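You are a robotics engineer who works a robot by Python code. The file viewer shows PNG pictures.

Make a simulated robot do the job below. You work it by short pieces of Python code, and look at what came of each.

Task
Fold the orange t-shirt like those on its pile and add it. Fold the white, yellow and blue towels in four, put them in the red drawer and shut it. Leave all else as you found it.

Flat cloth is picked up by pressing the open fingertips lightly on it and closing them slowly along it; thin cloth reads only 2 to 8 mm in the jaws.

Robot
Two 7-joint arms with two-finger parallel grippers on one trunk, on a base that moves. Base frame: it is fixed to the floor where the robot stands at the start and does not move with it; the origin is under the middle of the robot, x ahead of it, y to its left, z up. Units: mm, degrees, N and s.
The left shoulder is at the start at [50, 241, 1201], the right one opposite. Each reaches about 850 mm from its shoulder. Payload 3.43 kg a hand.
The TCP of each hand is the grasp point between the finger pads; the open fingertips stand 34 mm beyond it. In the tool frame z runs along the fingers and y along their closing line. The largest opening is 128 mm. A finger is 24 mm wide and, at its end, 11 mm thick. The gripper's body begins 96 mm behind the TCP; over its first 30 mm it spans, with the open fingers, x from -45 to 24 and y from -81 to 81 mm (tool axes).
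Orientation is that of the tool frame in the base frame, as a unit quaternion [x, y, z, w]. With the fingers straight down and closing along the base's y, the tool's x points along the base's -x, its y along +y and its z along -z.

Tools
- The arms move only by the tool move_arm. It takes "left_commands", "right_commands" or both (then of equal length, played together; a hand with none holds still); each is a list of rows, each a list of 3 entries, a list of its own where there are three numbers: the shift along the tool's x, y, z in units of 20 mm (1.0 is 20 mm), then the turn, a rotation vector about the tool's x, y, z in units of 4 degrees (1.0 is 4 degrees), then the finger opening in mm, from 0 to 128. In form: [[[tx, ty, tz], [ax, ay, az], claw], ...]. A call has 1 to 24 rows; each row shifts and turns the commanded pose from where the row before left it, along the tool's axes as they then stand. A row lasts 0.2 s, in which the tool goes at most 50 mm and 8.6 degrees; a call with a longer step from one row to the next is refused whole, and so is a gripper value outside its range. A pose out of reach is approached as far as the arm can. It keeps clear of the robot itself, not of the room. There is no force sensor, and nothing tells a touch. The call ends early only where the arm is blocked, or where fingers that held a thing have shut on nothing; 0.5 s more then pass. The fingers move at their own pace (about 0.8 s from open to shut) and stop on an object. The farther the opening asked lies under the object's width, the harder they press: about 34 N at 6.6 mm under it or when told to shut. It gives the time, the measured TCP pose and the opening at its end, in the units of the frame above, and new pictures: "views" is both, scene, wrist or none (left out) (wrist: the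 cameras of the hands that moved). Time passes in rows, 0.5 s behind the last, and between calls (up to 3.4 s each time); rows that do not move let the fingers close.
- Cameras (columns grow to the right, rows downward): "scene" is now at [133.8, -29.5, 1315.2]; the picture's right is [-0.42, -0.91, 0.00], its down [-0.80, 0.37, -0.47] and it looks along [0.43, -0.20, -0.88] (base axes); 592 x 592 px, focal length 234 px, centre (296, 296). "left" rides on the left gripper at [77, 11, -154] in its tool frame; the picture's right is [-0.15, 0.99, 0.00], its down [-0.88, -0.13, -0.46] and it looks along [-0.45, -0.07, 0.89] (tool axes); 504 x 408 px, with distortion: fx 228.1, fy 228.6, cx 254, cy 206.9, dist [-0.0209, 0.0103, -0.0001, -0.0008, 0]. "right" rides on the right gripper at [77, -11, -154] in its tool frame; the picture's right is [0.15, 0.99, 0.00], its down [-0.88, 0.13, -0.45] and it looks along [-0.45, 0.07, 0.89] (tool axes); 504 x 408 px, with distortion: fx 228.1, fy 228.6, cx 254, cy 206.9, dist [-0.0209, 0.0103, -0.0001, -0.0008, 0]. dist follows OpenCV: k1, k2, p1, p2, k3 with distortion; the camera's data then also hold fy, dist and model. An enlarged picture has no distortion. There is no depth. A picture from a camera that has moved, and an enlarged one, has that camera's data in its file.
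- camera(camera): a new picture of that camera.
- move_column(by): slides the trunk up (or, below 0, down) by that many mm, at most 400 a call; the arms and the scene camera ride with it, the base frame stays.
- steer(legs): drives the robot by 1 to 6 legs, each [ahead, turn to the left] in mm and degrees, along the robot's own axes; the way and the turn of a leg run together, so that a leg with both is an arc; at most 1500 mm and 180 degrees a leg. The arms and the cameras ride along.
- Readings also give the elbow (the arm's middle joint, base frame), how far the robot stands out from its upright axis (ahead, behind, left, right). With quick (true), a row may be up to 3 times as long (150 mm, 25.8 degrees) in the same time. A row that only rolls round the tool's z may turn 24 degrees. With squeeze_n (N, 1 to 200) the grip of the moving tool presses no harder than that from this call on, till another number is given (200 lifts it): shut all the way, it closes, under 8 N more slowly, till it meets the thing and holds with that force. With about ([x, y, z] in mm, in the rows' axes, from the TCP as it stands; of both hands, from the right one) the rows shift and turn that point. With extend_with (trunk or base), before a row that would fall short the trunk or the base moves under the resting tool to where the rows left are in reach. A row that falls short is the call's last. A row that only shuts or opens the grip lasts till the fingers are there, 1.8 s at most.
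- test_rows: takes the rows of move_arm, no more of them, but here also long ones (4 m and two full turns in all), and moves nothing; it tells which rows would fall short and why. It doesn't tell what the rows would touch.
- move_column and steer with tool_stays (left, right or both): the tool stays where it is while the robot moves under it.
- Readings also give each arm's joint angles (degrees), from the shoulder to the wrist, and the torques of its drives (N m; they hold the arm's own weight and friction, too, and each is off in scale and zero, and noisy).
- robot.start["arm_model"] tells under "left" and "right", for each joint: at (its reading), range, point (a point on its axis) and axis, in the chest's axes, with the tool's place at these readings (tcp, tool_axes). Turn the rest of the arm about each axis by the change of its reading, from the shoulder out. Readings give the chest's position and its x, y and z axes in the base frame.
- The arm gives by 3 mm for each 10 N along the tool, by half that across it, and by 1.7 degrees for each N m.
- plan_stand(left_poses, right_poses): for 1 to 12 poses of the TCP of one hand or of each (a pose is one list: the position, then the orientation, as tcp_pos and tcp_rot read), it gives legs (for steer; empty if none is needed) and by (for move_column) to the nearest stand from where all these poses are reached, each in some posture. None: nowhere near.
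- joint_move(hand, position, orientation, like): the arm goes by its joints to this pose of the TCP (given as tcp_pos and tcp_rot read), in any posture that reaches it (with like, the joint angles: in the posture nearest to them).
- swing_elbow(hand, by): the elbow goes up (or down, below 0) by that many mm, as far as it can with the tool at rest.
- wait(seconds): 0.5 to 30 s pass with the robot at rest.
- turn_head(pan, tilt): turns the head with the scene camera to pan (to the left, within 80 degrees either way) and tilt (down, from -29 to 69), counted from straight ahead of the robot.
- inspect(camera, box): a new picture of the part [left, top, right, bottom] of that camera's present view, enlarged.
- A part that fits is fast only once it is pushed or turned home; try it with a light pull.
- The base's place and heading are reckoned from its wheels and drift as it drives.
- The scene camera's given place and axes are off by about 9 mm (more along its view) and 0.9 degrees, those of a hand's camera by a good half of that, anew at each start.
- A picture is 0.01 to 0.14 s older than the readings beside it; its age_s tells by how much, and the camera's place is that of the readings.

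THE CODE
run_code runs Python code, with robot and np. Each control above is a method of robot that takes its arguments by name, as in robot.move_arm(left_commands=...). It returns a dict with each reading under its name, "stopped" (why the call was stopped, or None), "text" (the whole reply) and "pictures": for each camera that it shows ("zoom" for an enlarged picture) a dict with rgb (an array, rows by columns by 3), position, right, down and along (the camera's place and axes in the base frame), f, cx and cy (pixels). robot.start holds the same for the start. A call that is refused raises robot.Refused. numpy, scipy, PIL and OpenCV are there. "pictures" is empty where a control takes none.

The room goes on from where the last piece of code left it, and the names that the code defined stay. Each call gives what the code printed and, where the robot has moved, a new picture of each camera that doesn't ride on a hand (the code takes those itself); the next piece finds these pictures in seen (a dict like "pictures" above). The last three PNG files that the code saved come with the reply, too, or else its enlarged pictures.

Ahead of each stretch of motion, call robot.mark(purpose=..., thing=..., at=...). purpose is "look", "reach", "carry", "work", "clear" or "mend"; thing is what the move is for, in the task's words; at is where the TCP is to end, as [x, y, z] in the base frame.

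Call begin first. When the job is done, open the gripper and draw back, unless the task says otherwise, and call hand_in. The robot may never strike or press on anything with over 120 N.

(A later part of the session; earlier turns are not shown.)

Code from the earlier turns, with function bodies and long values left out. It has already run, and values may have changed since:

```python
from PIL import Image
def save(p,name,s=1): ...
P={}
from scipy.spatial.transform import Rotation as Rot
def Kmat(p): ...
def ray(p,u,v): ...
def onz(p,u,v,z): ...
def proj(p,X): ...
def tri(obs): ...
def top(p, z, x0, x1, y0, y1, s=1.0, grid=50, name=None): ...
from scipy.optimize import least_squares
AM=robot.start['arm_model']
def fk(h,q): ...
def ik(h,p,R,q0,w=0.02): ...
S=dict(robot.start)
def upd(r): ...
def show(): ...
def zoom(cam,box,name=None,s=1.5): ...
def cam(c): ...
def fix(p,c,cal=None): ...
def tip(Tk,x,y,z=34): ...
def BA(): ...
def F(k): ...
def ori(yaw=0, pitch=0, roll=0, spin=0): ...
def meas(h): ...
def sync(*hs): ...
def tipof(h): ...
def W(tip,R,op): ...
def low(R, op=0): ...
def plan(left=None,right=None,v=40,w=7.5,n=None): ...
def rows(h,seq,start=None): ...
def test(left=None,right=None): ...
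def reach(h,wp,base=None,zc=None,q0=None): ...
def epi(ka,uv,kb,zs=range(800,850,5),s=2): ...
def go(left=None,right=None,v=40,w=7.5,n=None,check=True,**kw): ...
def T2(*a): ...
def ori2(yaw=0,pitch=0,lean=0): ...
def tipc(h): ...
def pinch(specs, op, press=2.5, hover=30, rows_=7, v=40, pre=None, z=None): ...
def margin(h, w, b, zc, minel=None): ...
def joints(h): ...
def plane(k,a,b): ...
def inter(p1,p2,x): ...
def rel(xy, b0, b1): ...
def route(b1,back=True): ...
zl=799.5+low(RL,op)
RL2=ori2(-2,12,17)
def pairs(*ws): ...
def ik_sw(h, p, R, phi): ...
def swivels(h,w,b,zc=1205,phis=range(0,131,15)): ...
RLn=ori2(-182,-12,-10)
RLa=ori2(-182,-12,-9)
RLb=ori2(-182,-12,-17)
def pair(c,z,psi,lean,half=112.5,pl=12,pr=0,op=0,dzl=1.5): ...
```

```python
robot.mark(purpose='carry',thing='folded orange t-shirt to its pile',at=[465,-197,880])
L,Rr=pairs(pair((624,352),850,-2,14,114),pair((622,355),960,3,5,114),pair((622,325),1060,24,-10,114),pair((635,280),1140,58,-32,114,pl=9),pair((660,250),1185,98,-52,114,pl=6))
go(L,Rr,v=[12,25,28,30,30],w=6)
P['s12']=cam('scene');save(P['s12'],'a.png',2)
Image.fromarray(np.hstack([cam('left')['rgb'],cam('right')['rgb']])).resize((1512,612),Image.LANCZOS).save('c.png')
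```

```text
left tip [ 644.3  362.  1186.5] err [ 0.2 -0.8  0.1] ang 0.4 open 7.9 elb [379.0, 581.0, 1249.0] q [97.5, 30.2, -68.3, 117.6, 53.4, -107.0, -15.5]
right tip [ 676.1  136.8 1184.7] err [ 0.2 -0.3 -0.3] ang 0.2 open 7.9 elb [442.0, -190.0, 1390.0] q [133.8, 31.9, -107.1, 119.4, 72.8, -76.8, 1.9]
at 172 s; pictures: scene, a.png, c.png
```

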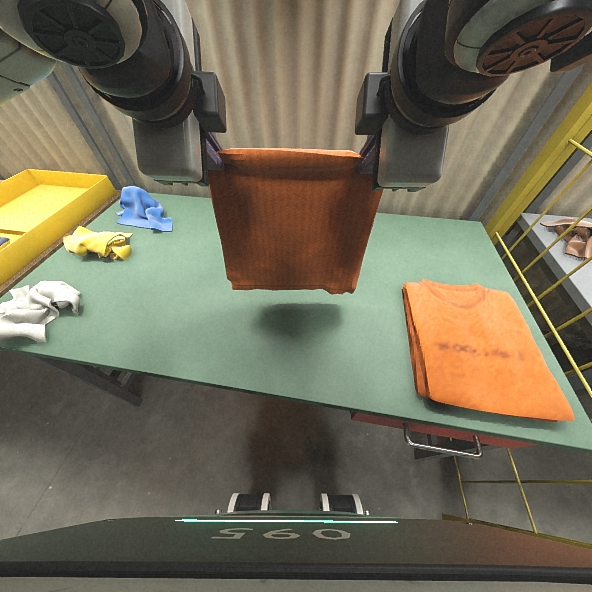

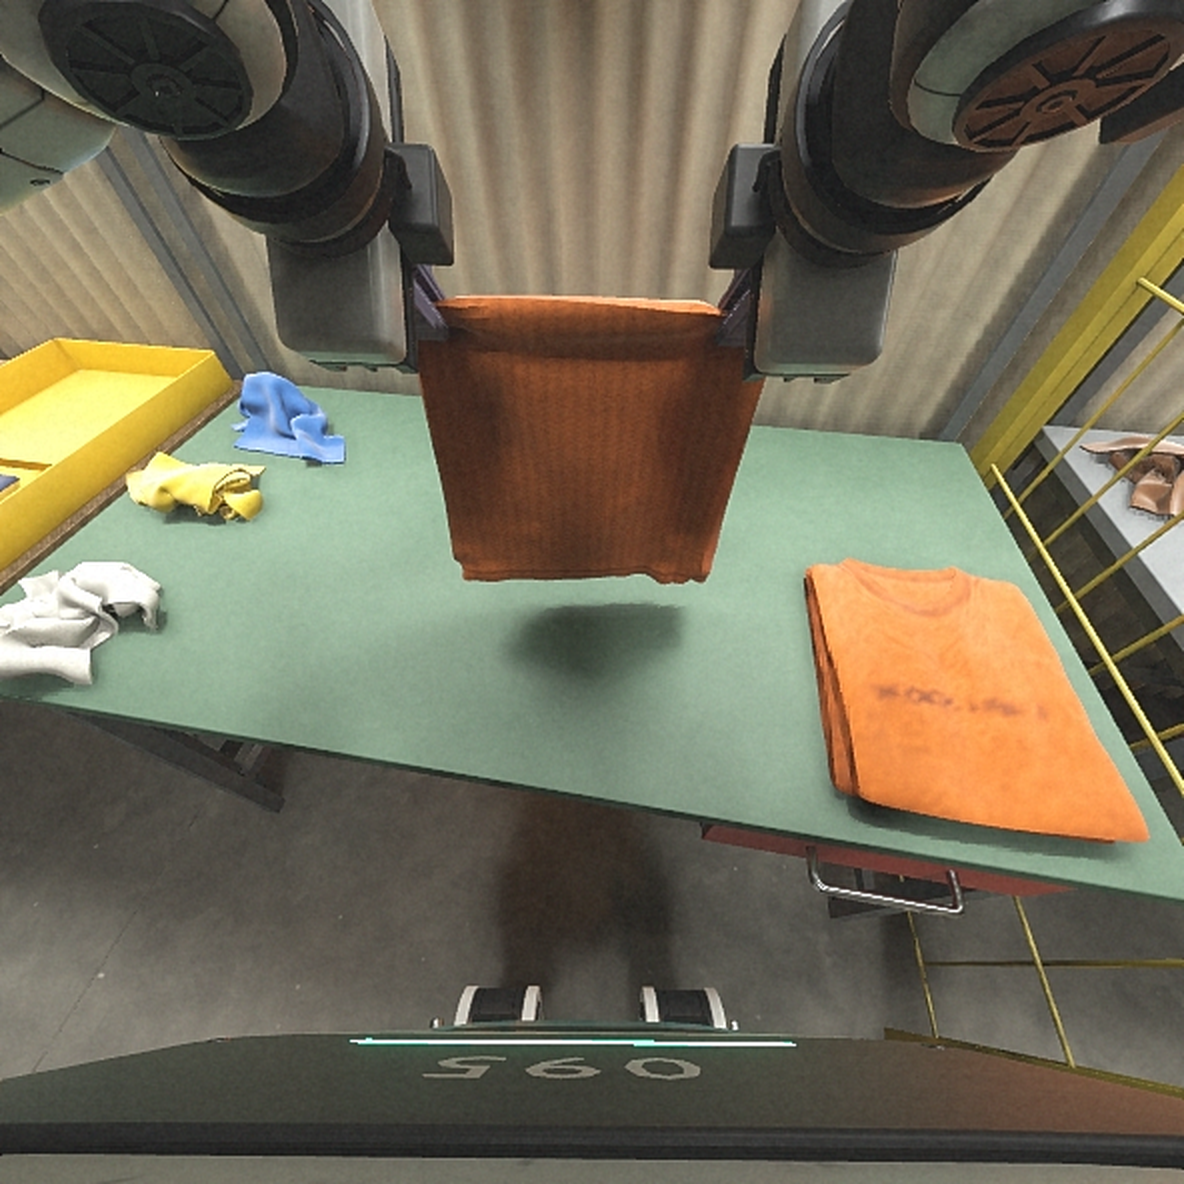

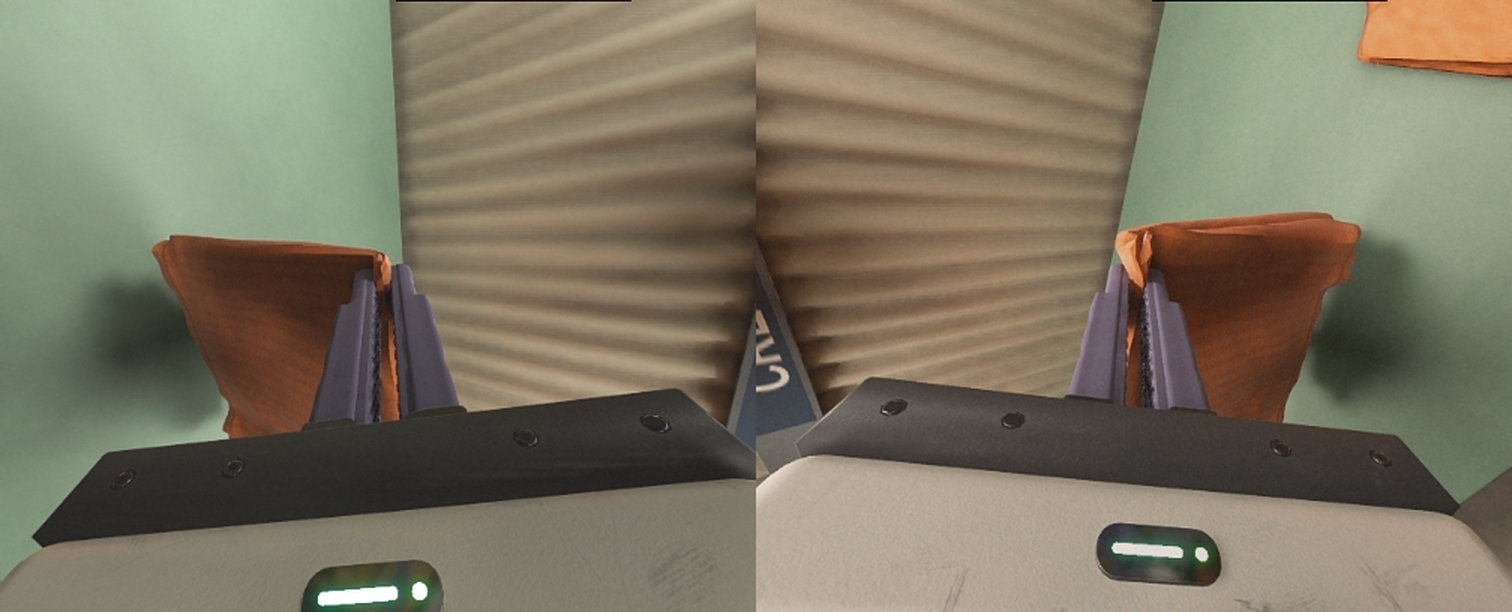

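```python
P['s12']=zoom('scene',[190,130,410,350],'a.png',2);P['l12']=cam('left');P['r12']=cam('right')
print('bottom L',T2(('s12',218,845),('l12',226,316)),'bottom R',T2(('s12',885,862),('r12',797,302)))
b=[128,146,-25]
for x,z,ln in((820,1150,-62),(720,1060,-55),(640,980,-50),(560,910,-45),(490,855,-40)):
    w=pair((x,-197),z,90,ln,114,pl=3);print(x,'R');swivels('right',w[1],b,phis=(60,105,135));print(' L');swivels('left',w[0],b,phis=(90,110))
```

```text
bottom L (array([629.3, 396.3, 901.7]), [4.4, 4.4]) bottom R (array([669.2, 103.5, 901.6]), [2.7, 2.7])
820 R
   60 [ 83  21 -57  55  63 -48 -87] margin 44 (j2) elb [ 297. -306. 1180.]
   105 [ 105   24 -106   55   99  -28  -81] margin 40 (j3) elb [ 281. -313. 1273.]
   135 [ 117   17 -137   55  144  -16 -101] margin 9 (j3) elb [ 287. -280. 1328.]
 L
   90 [ 97   1 -86  63  32 -94  -7] margin 21 (j6) elb [ 548.  199. 1242.]
   110 [ 107    0 -103   63   49  -87    1] margin 23 (j2) elb [ 537.  200. 1290.]
720 R
   60 [ 67  37 -52  84  56 -57 -76] margin 58 (j6) elb [ 218. -352. 1115.]
   105 [ 104   41 -110   84   76  -29  -59] margin 36 (j3) elb [ 207. -368. 1259.]
   135 [ 124   29 -144   84   93   -9  -53] margin 2 (j3) elb [ 228. -323. 1344.]
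 L
   90 [  91    1  -89   80   37 -105    7] margin 10 (j6) elb [ 550.  199. 1211.]
   110 [ 103   -1 -105   80   54  -95   16] margin 19 (j6) elb [ 540.  195. 1272.]
640 R
   60 [ 50  45 -44  99  52 -59 -75] margin 44 (j4) elb [ 149. -362. 1069.]
   105 [ 101   52 -114   99   62  -30  -48] margin 33 (j3) elb [ 155. -391. 1235.]
   135 [ 124   37 -151   99   40  -10   -5] margin -3 (j3) elb [ 195. -349. 1333.]
 L
   90 [  85   -3  -94   87   40 -108   20] margin 6 (j6) elb [ 540.  183. 1179.]
   110 [  99   -5 -108   87   57  -98   29] margin 17 (j6) elb [ 531.  172. 1245.]
560 R
   60 [ 30  51 -32 110  50 -60 -77] margin 34 (j4) elb [  79. -354. 1036.]
   105 [  95   62 -116  110   52  -31  -44] margin 31 (j3) elb [ 104. -403. 1210.]
   135 [ 123   44 -157  110   17  -15   11] margin -9 (j3) elb [ 164. -370. 1313.]
 L
   90 [  81   -8 -100   89   45 -109   32] margin 6 (j6) elb [ 519.  159. 1152.]
   110 [  94  -12 -112   89   61  -98   41] margin 10 (j2) elb [ 511.  141. 1219.]
490 R
   60 [ 11  52 -20 116  48 -61 -81] margin 28 (j4) elb [  20. -335. 1016.]
   105 [  86   70 -114  116   46  -32  -45] margin 28 (j4) elb [  60. -404. 1189.]
   135 [ 121   51 -162  116   11  -18   10] margin -14 (j3) elb [ 136. -385. 1291.]
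 L
   90 [  77  -14 -106   89   49 -107   41] margin 8 (j6) elb [ 494.  136. 1132.]
   110 [  90  -19 -116   89   65  -95   49] margin 3 (j2) elb [ 484.  114. 1197.]
at 173 s; pictures: a.png
```

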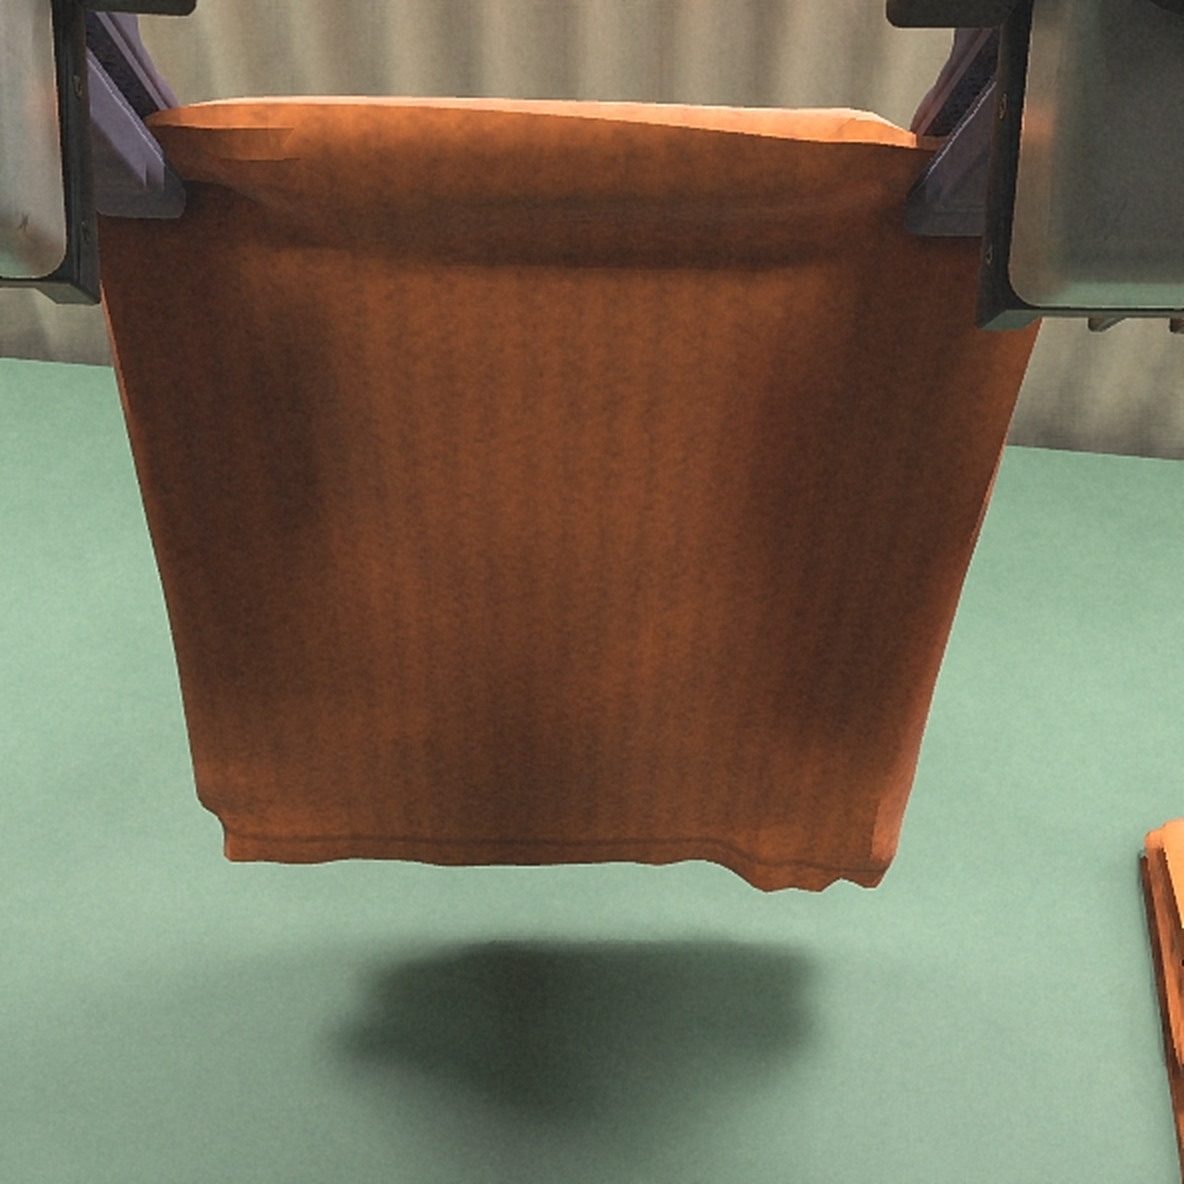

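```python
r=upd(robot.swing_elbow(hand='right',by=-230));print(S['right_elbow'],S['right_joint angles'],r['text'][-150:])
r=upd(robot.steer(legs=[[0,-35]]));sync();show()
P['s13']=cam('scene');top(F('s13'),832,400,900,-450,100,s=1.6,name='b.png');
```

```text
[522.0, -142.0, 1194.0] [85.7, 24.7, -55.1, 119.2, 44.7, -115.0, -20.6] hest position: [126.4, 149.7, 1204.3]
chest axes: [[0.9848, 0.1735, 0.0], [-0.1735, 0.9848, 0.0001], [0.0, -0.0001, 1.0]]
head pan, tilt: [-0.1, 52.1]
t 177.4 base [127.9, 152.6, -24.7] chest [126.5, 149.6, 1204.3] out [560.0, 280.0, 450.0, 420.0]
left [647.3, 38.4, 1207.5] [0.751, 0.491, 0.268, 0.35] 7.9 q [97.5, 30.3, -68.2, 117.8, 53.2, -107.1, -15.5] elb [580.0, 361.0, 1248.0]
right [546.8, -161.5, 1205.6] [-0.47, 0.766, -0.375, 0.227] 7.9 q [85.9, 24.6, -55.3, 119.1, 44.8, -115.3, -20.4] elb [286.0, -315.0, 1195.0]
at 177 s; pictures: scene, b.png
```

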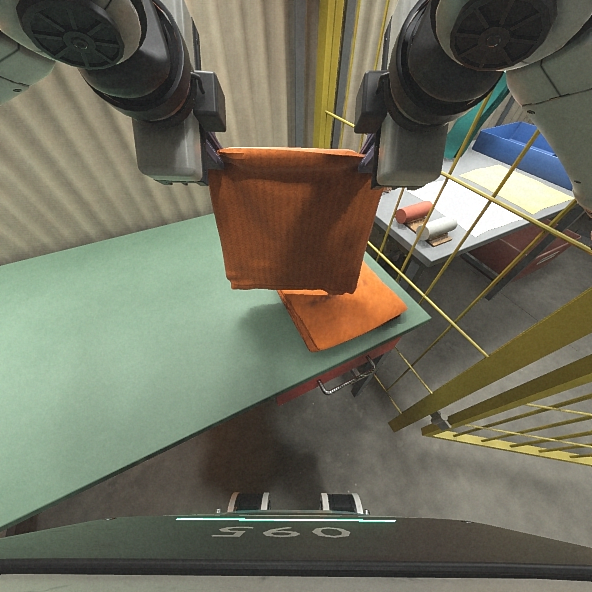

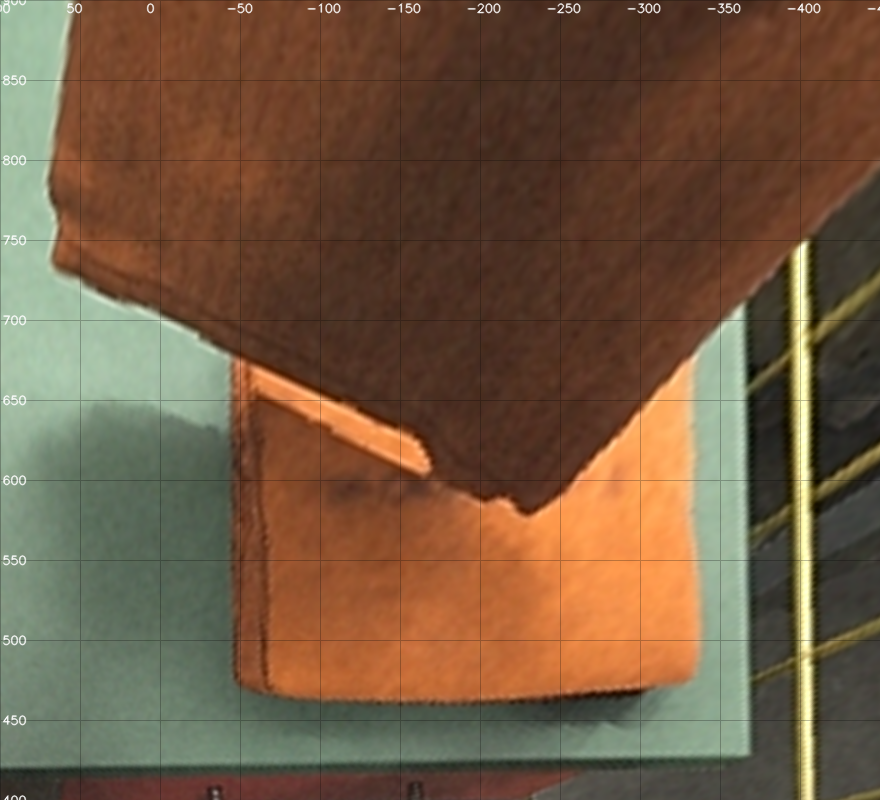

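```python
L,Rr=pairs(pair((740,-135),1182,78,-58,114,pl=6),pair((840,-193),1172,90.5,-64,114,pl=5))
go(L,Rr,v=25,w=5)
r=upd(robot.swing_elbow(hand='right',by=-60));sync();show()
P['s13']=zoom('scene',[200,120,460,380],'a.png',2)
Image.fromarray(np.hstack([cam('left')['rgb'],cam('right')['rgb']])).resize((1512,612),Image.LANCZOS).save('c.png')
```

```text
left tip [ 838.7  -79.2 1173.1] err [-0.3 -0.2 -0.3] ang 0.2 open 7.9 elb [534.0, 186.0, 1249.0] q [98.2, -3.3, -85.9, 53.0, 30.5, -91.2, -10.5]
right tip [ 840.7 -306.8 1172. ] err [-0.3  0.3 -0. ] ang 0.4 open 7.9 elb [316.0, -280.0, 1190.0] q [84.9, 16.0, -52.1, 46.0, 62.8, -47.6, -93.2]
t 182.3 base [127.9, 152.6, -24.7] chest [126.6, 149.7, 1205.5] out [850.0, 280.0, 290.0, 320.0]
left [808.2, -82.7, 1187.8] [0.582, 0.618, 0.401, 0.346] 7.9 q [98.0, -3.1, -86.0, 53.3, 30.4, -91.2, -10.4] elb [535.0, 187.0, 1250.0]
right [810.1, -307.1, 1185.5] [0.603, -0.597, 0.374, -0.374] 7.9 q [76.9, 5.5, -19.3, 46.4, 37.8, -57.9, -104.1] elb [339.0, -239.0, 1154.0]
at 183 s; pictures: scene, a.png, c.png
```

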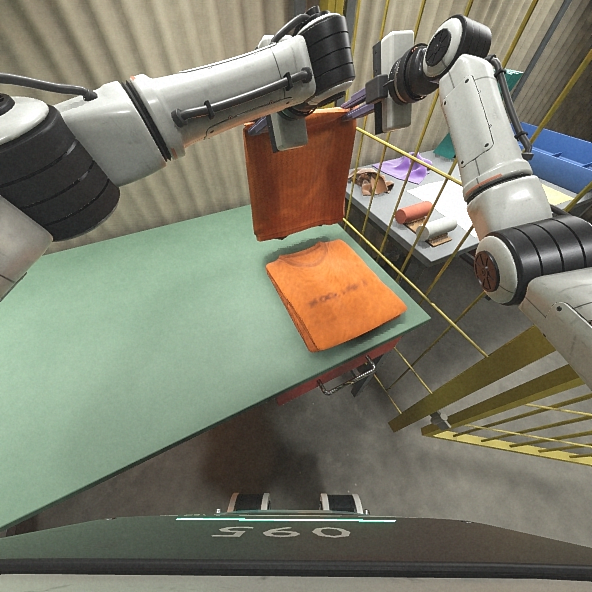

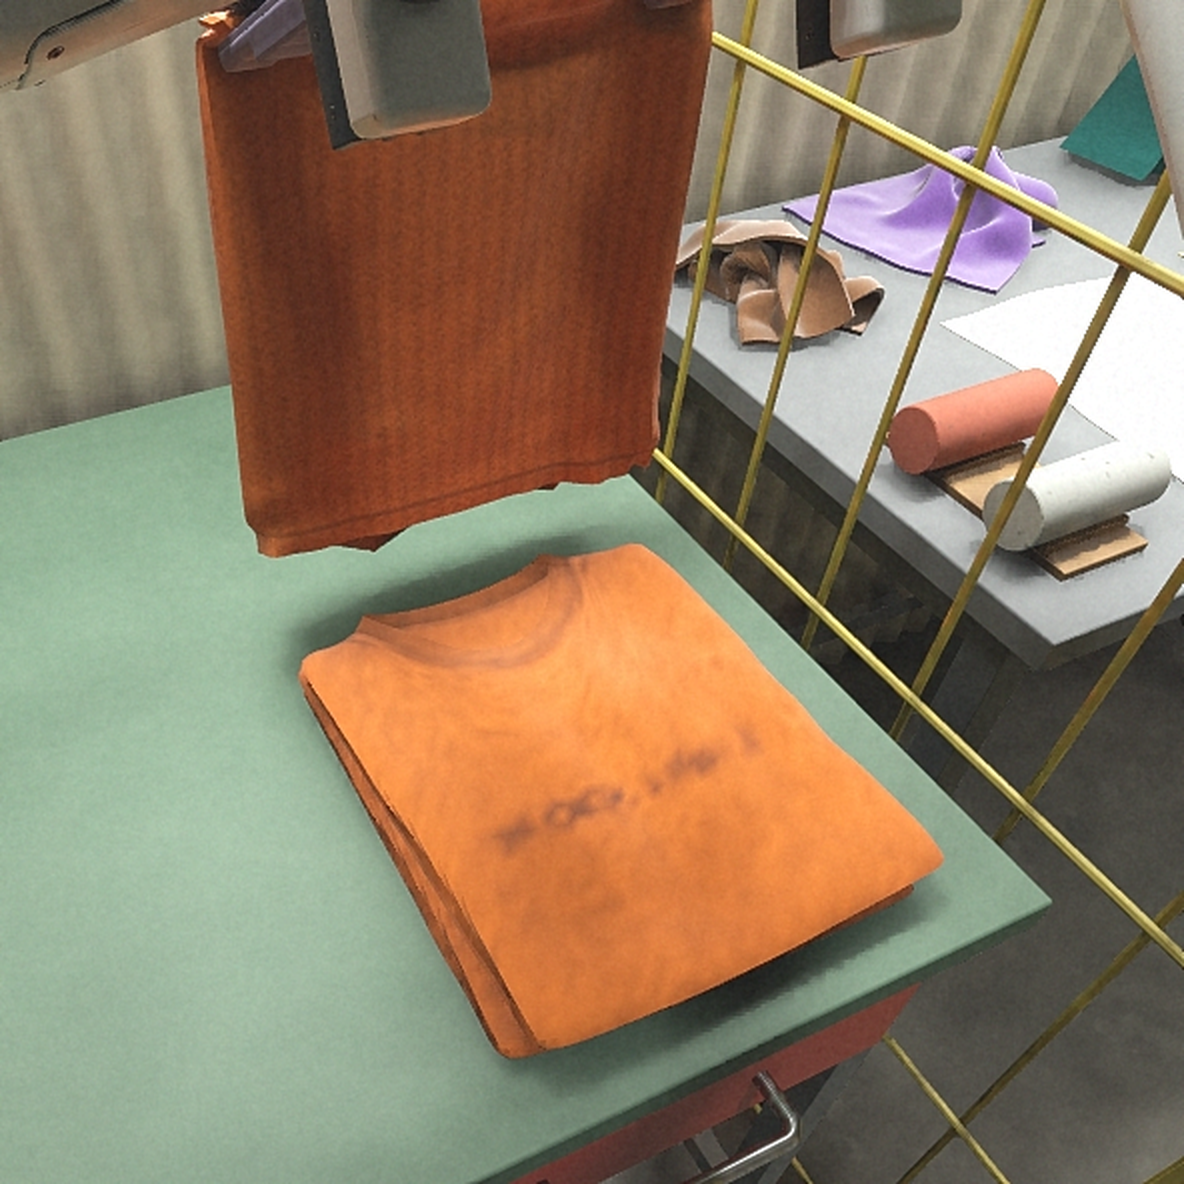

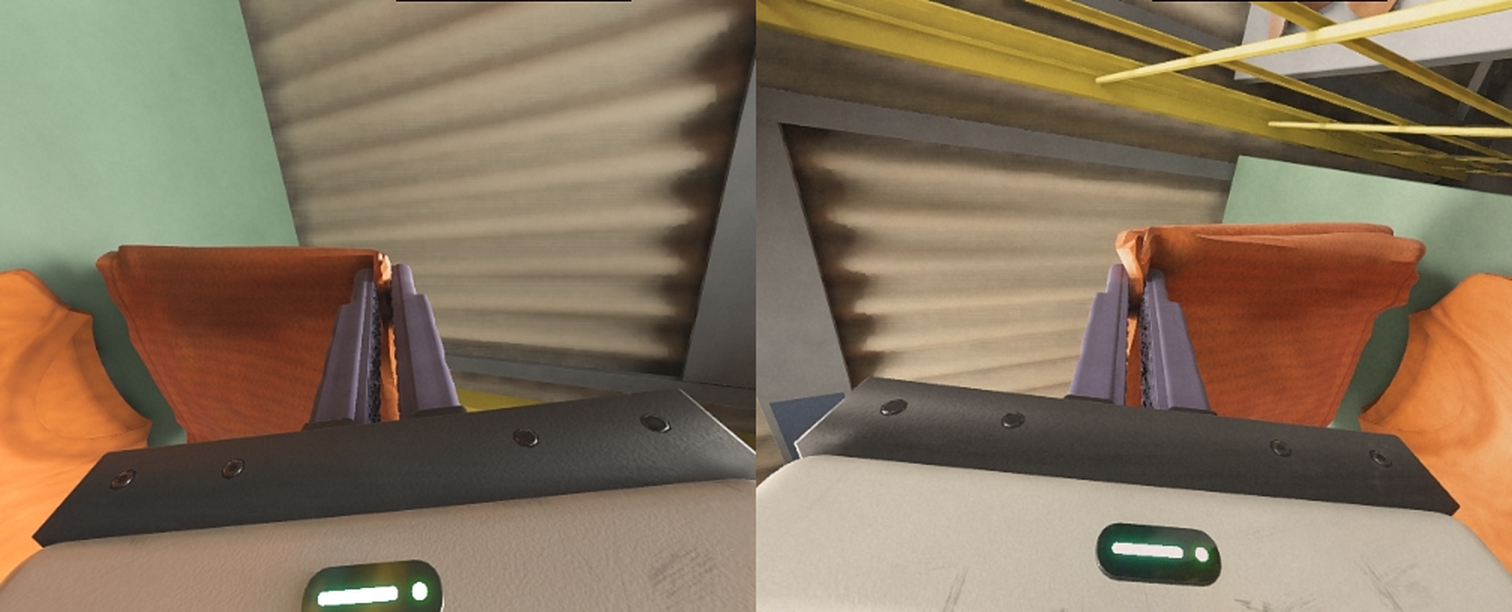

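```python
W1=[pair((832,-193),1125,90.5,-62,114,pl=5),pair((785,-193),1096,90.5,-60,114,pl=4),pair((690,-194),1015,90.5,-54,114,pl=3)]
W2=[pair((600,-194),938,90.5,-48,114,pl=2),pair((540,-195),885,90.5,-44,114,pl=0),pair((500,-195),858,90.5,-42,114,pl=0)]
test(*pairs(*(W1+W2)))
go(*pairs(*W1),v=16)
P['s14']=zoom('scene',[200,150,460,410],'a.png',2)
Image.fromarray(np.hstack([cam('left')['rgb'],cam('right')['rgb']])).resize((1512,612),Image.LANCZOS).save('c.png')
```

```text
every row is in reach
left tip [ 689.4  -79.9 1016. ] err [ 0.3  0.  -0.6] ang 0.2 open 7.6 elb [541.0, 196.0, 1169.0] q [83.2, -1.1, -87.6, 81.7, 30.3, -108.3, 9.6]
right tip [ 691.5 -307.8 1015.6] err [0.4 0.1 0.5] ang 0.4 open 7.9 elb [221.0, -280.0, 1011.0] q [44.3, 21.9, -17.8, 90.3, 39.3, -71.9, -93.7]
at 188 s; pictures: scene, a.png, c.png
```

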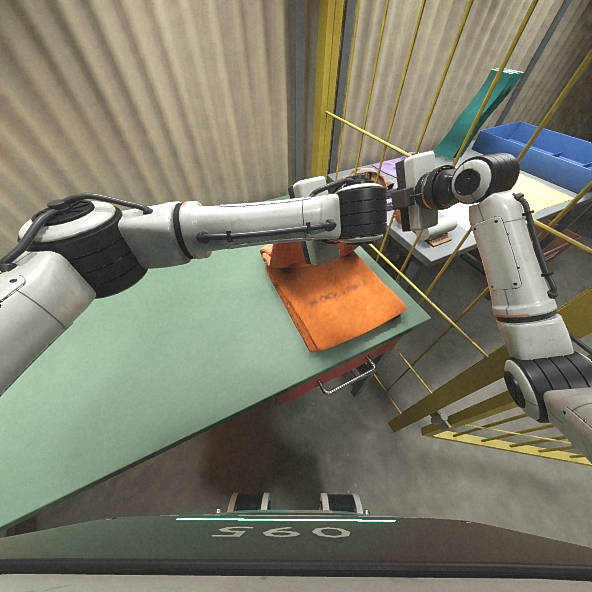

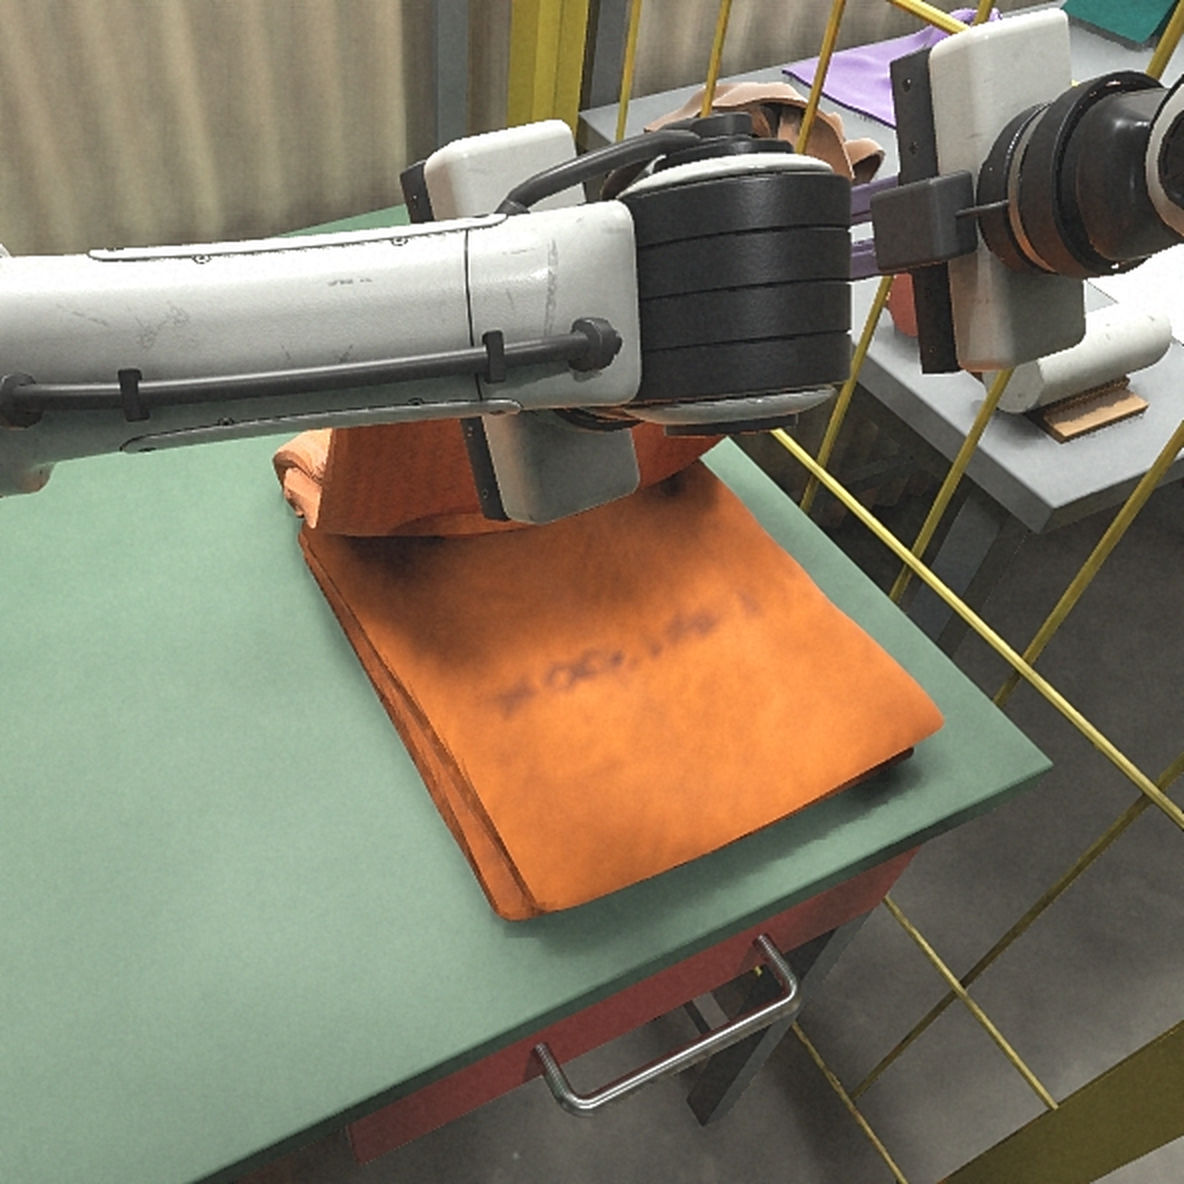

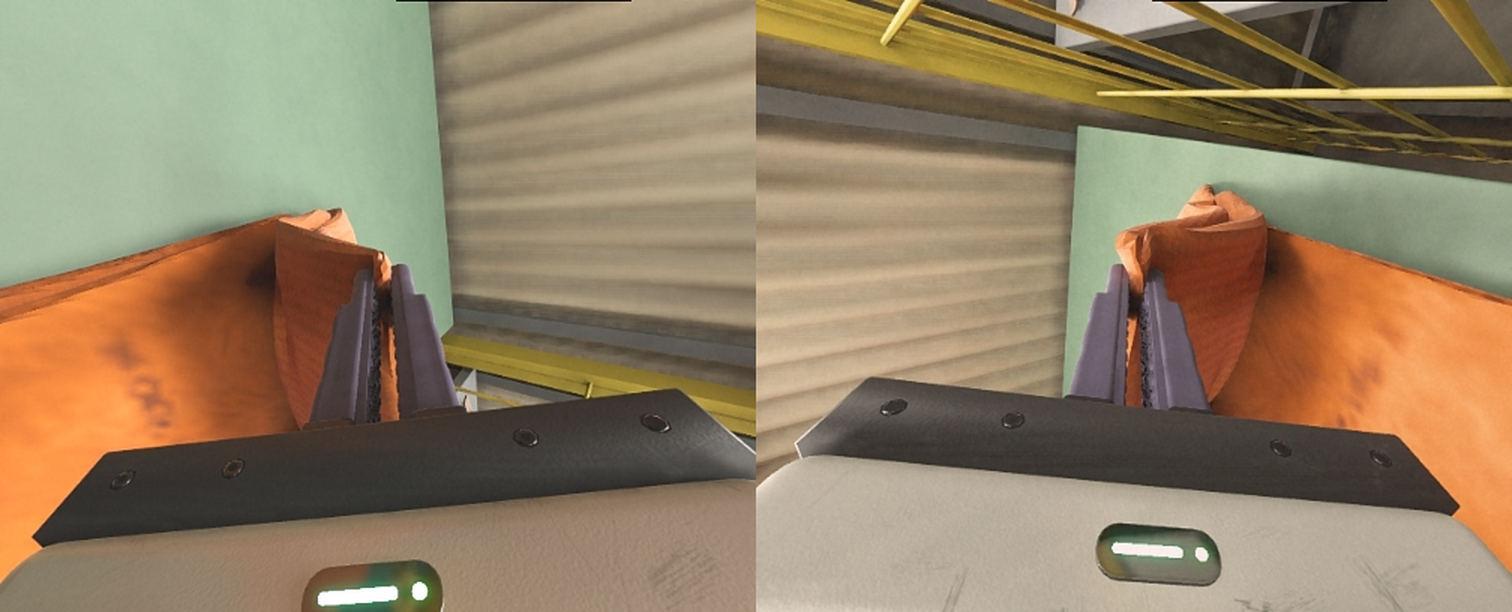

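```python
P['s14']=zoom('scene',[250,225,300,275],'a.png',1.6);P['l14']=zoom('left',[160,110,270,200],'b.png',2);P['r14']=zoom('right',[260,100,370,190],'c.png',2)
```

```text
at 188 s; pictures: a.png, b.png, c.png
```

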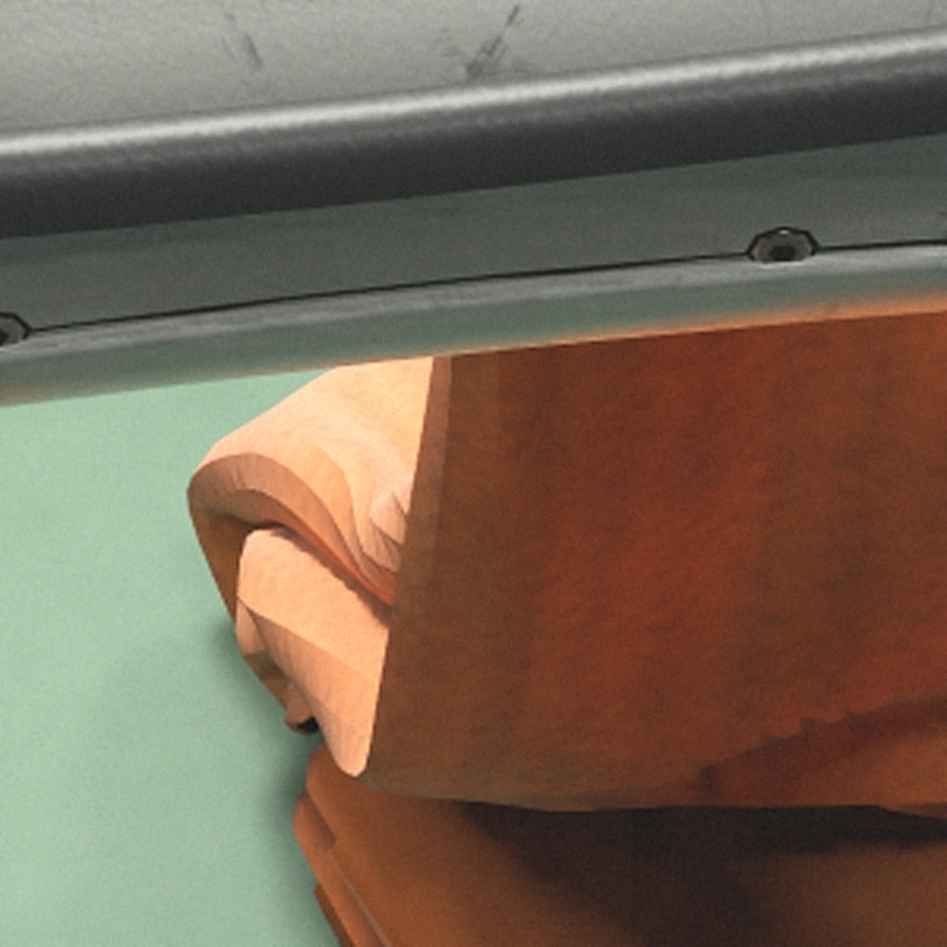

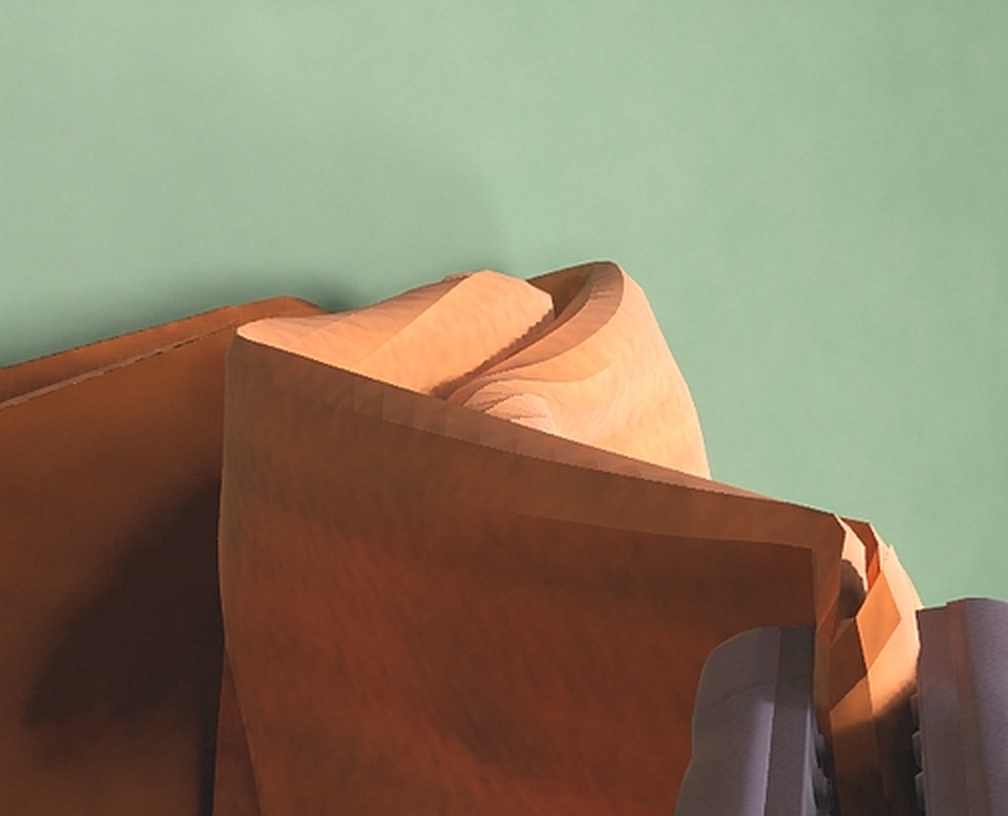

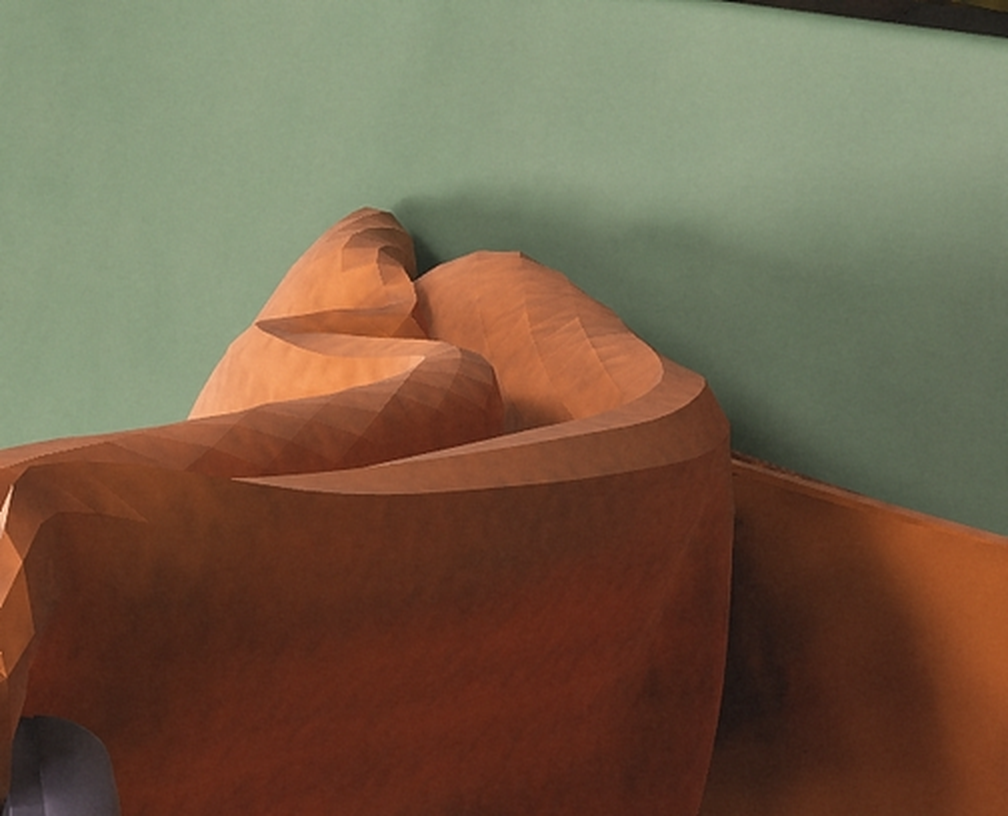

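```python
W2=[pair((600,-194),985,90.5,-50,114,pl=2),pair((530,-195),925,90.5,-46,114,pl=0),pair((497,-195),880,90.5,-44,114,pl=0)]
go(*pairs(*W2),v=14)
P['s14']=zoom('scene',[230,200,430,400],'a.png',2)
P['l14']=zoom('left',[180,110,400,288],'b.png',2);P['r14']=zoom('right',[110,100,330,278],'c.png',2)
```

```text
left tip [497.4 -81.2 880.7] err [ 1.2 -0.3 -1. ] ang 0.5 open 7.6 elb [494.0, 132.0, 1171.0] q [84.7, -16.0, -110.2, 92.0, 53.5, -104.2, 46.7]
right tip [ 499.  -308.   880.2] err [0.9 0.9 0.1] ang 0.4 open 7.9 elb [36.0, -275.0, 958.0] q [5.8, 36.3, -3.0, 117.5, 45.1, -71.5, -94.7]
at 192 s; pictures: scene, a.png, b.png, c.png
```

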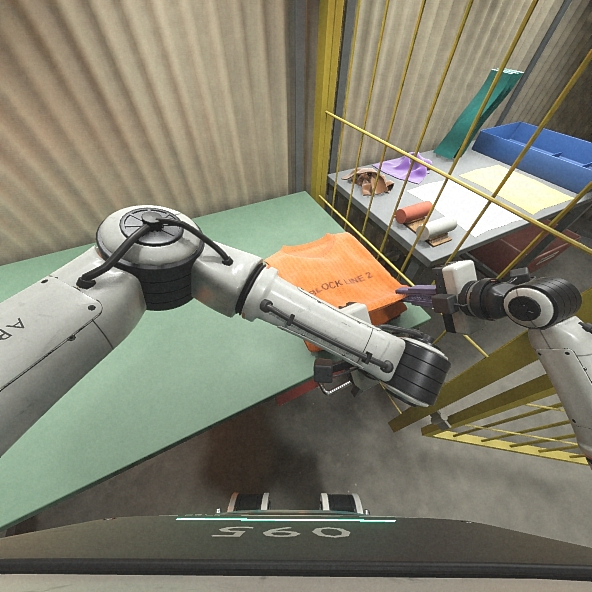

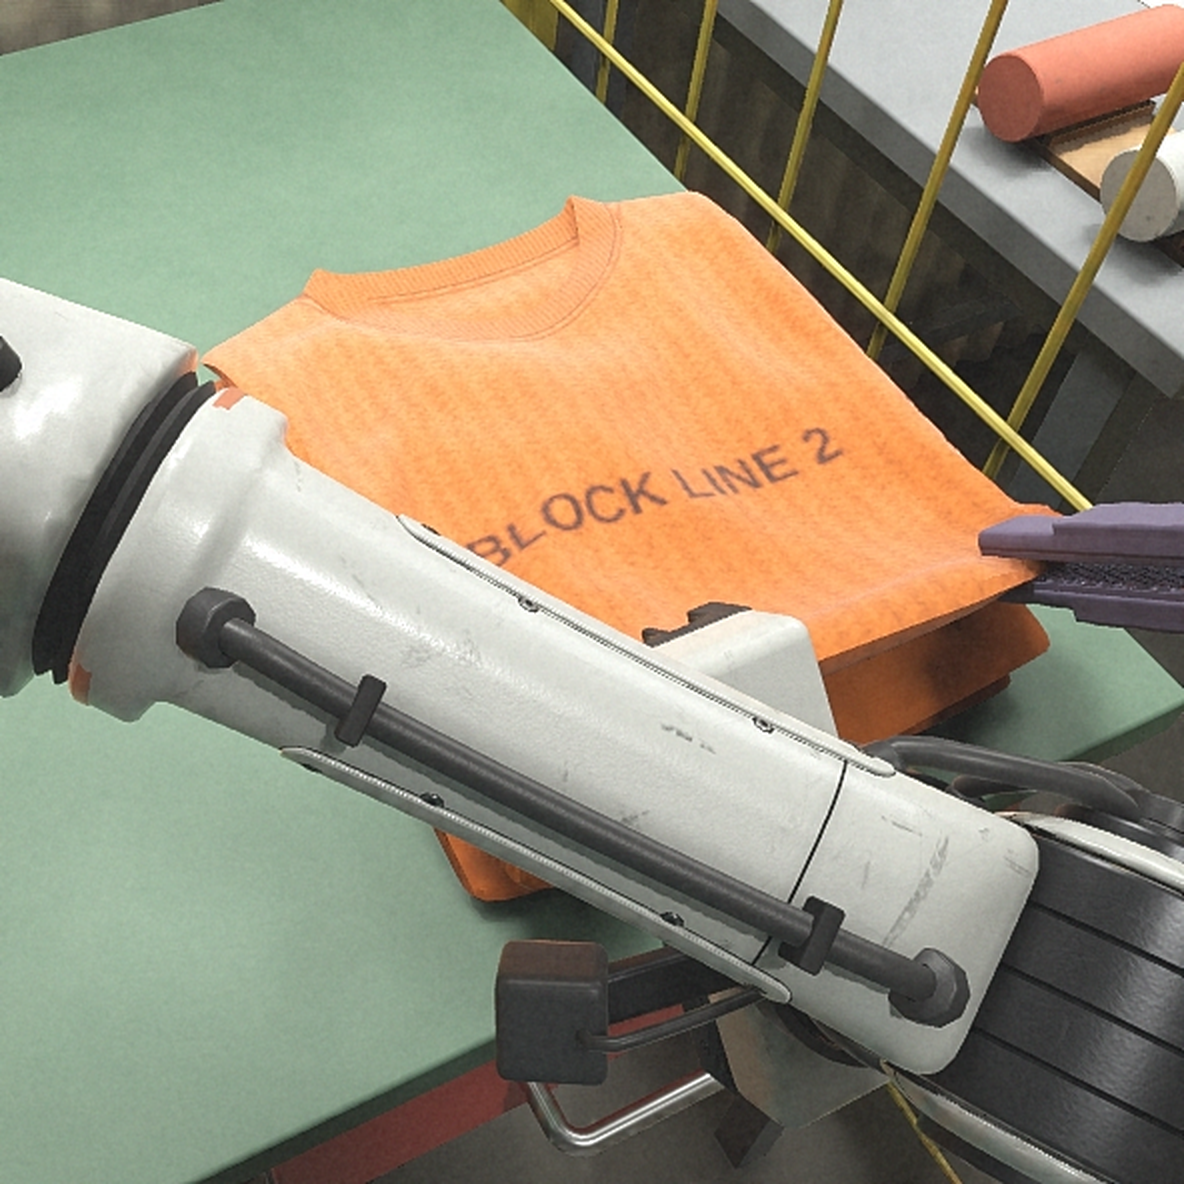

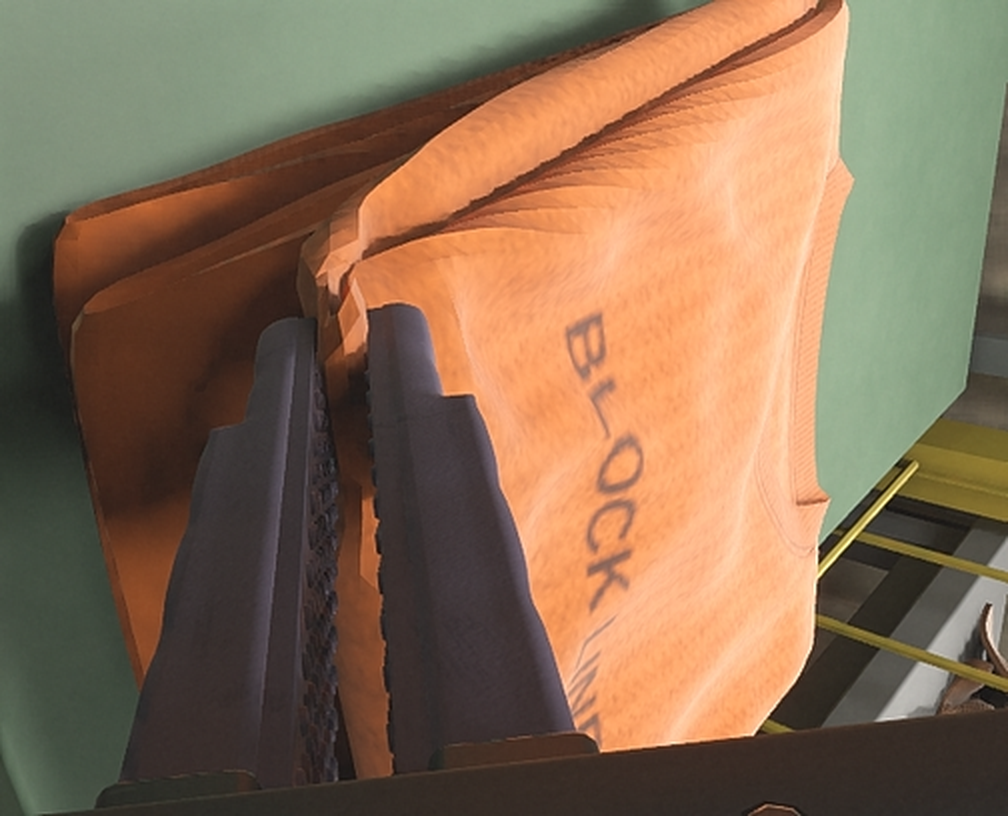

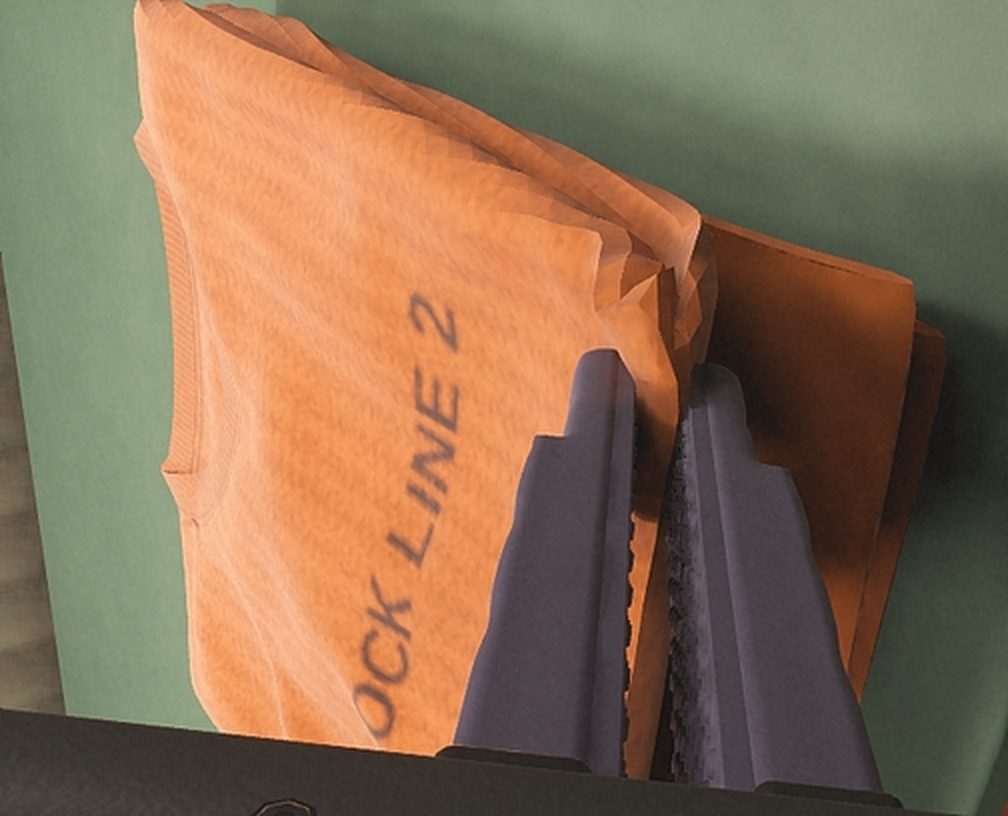

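```python
print('collar L',T2(('s14',316,269),('l14',853,177),('r14',162,470)))
print('collar R',T2(('s14',572,196),('l14',830,500),('r14',135,135)))
print('sh L',T2(('s14',202,362),('l14',845,2)),'sh R',T2(('s14',697,193),('r14',138,0)))
print('pile near corners',T2(('s14',1050,640),('r14',912,280)))
top(F('s14'),850,400,900,-450,50,s=1.8,name='b.png');
```

```text
collar L (array([ 833. , -131.4,  843.6]), [1.2, 1.0, 0.7])
collar R (array([ 828.9, -288.6,  846. ]), [1.2, 1.3, 1.0])
sh L (array([780.9, -51.7, 854.2]), [4.0, 4.0]) sh R (array([ 790.2, -343.9,  856.2]), [0.9, 0.9])
pile near corners (array([ 477.9, -335.7,  829.4]), [0.5, 0.5])
at 192 s; pictures: b.png
```

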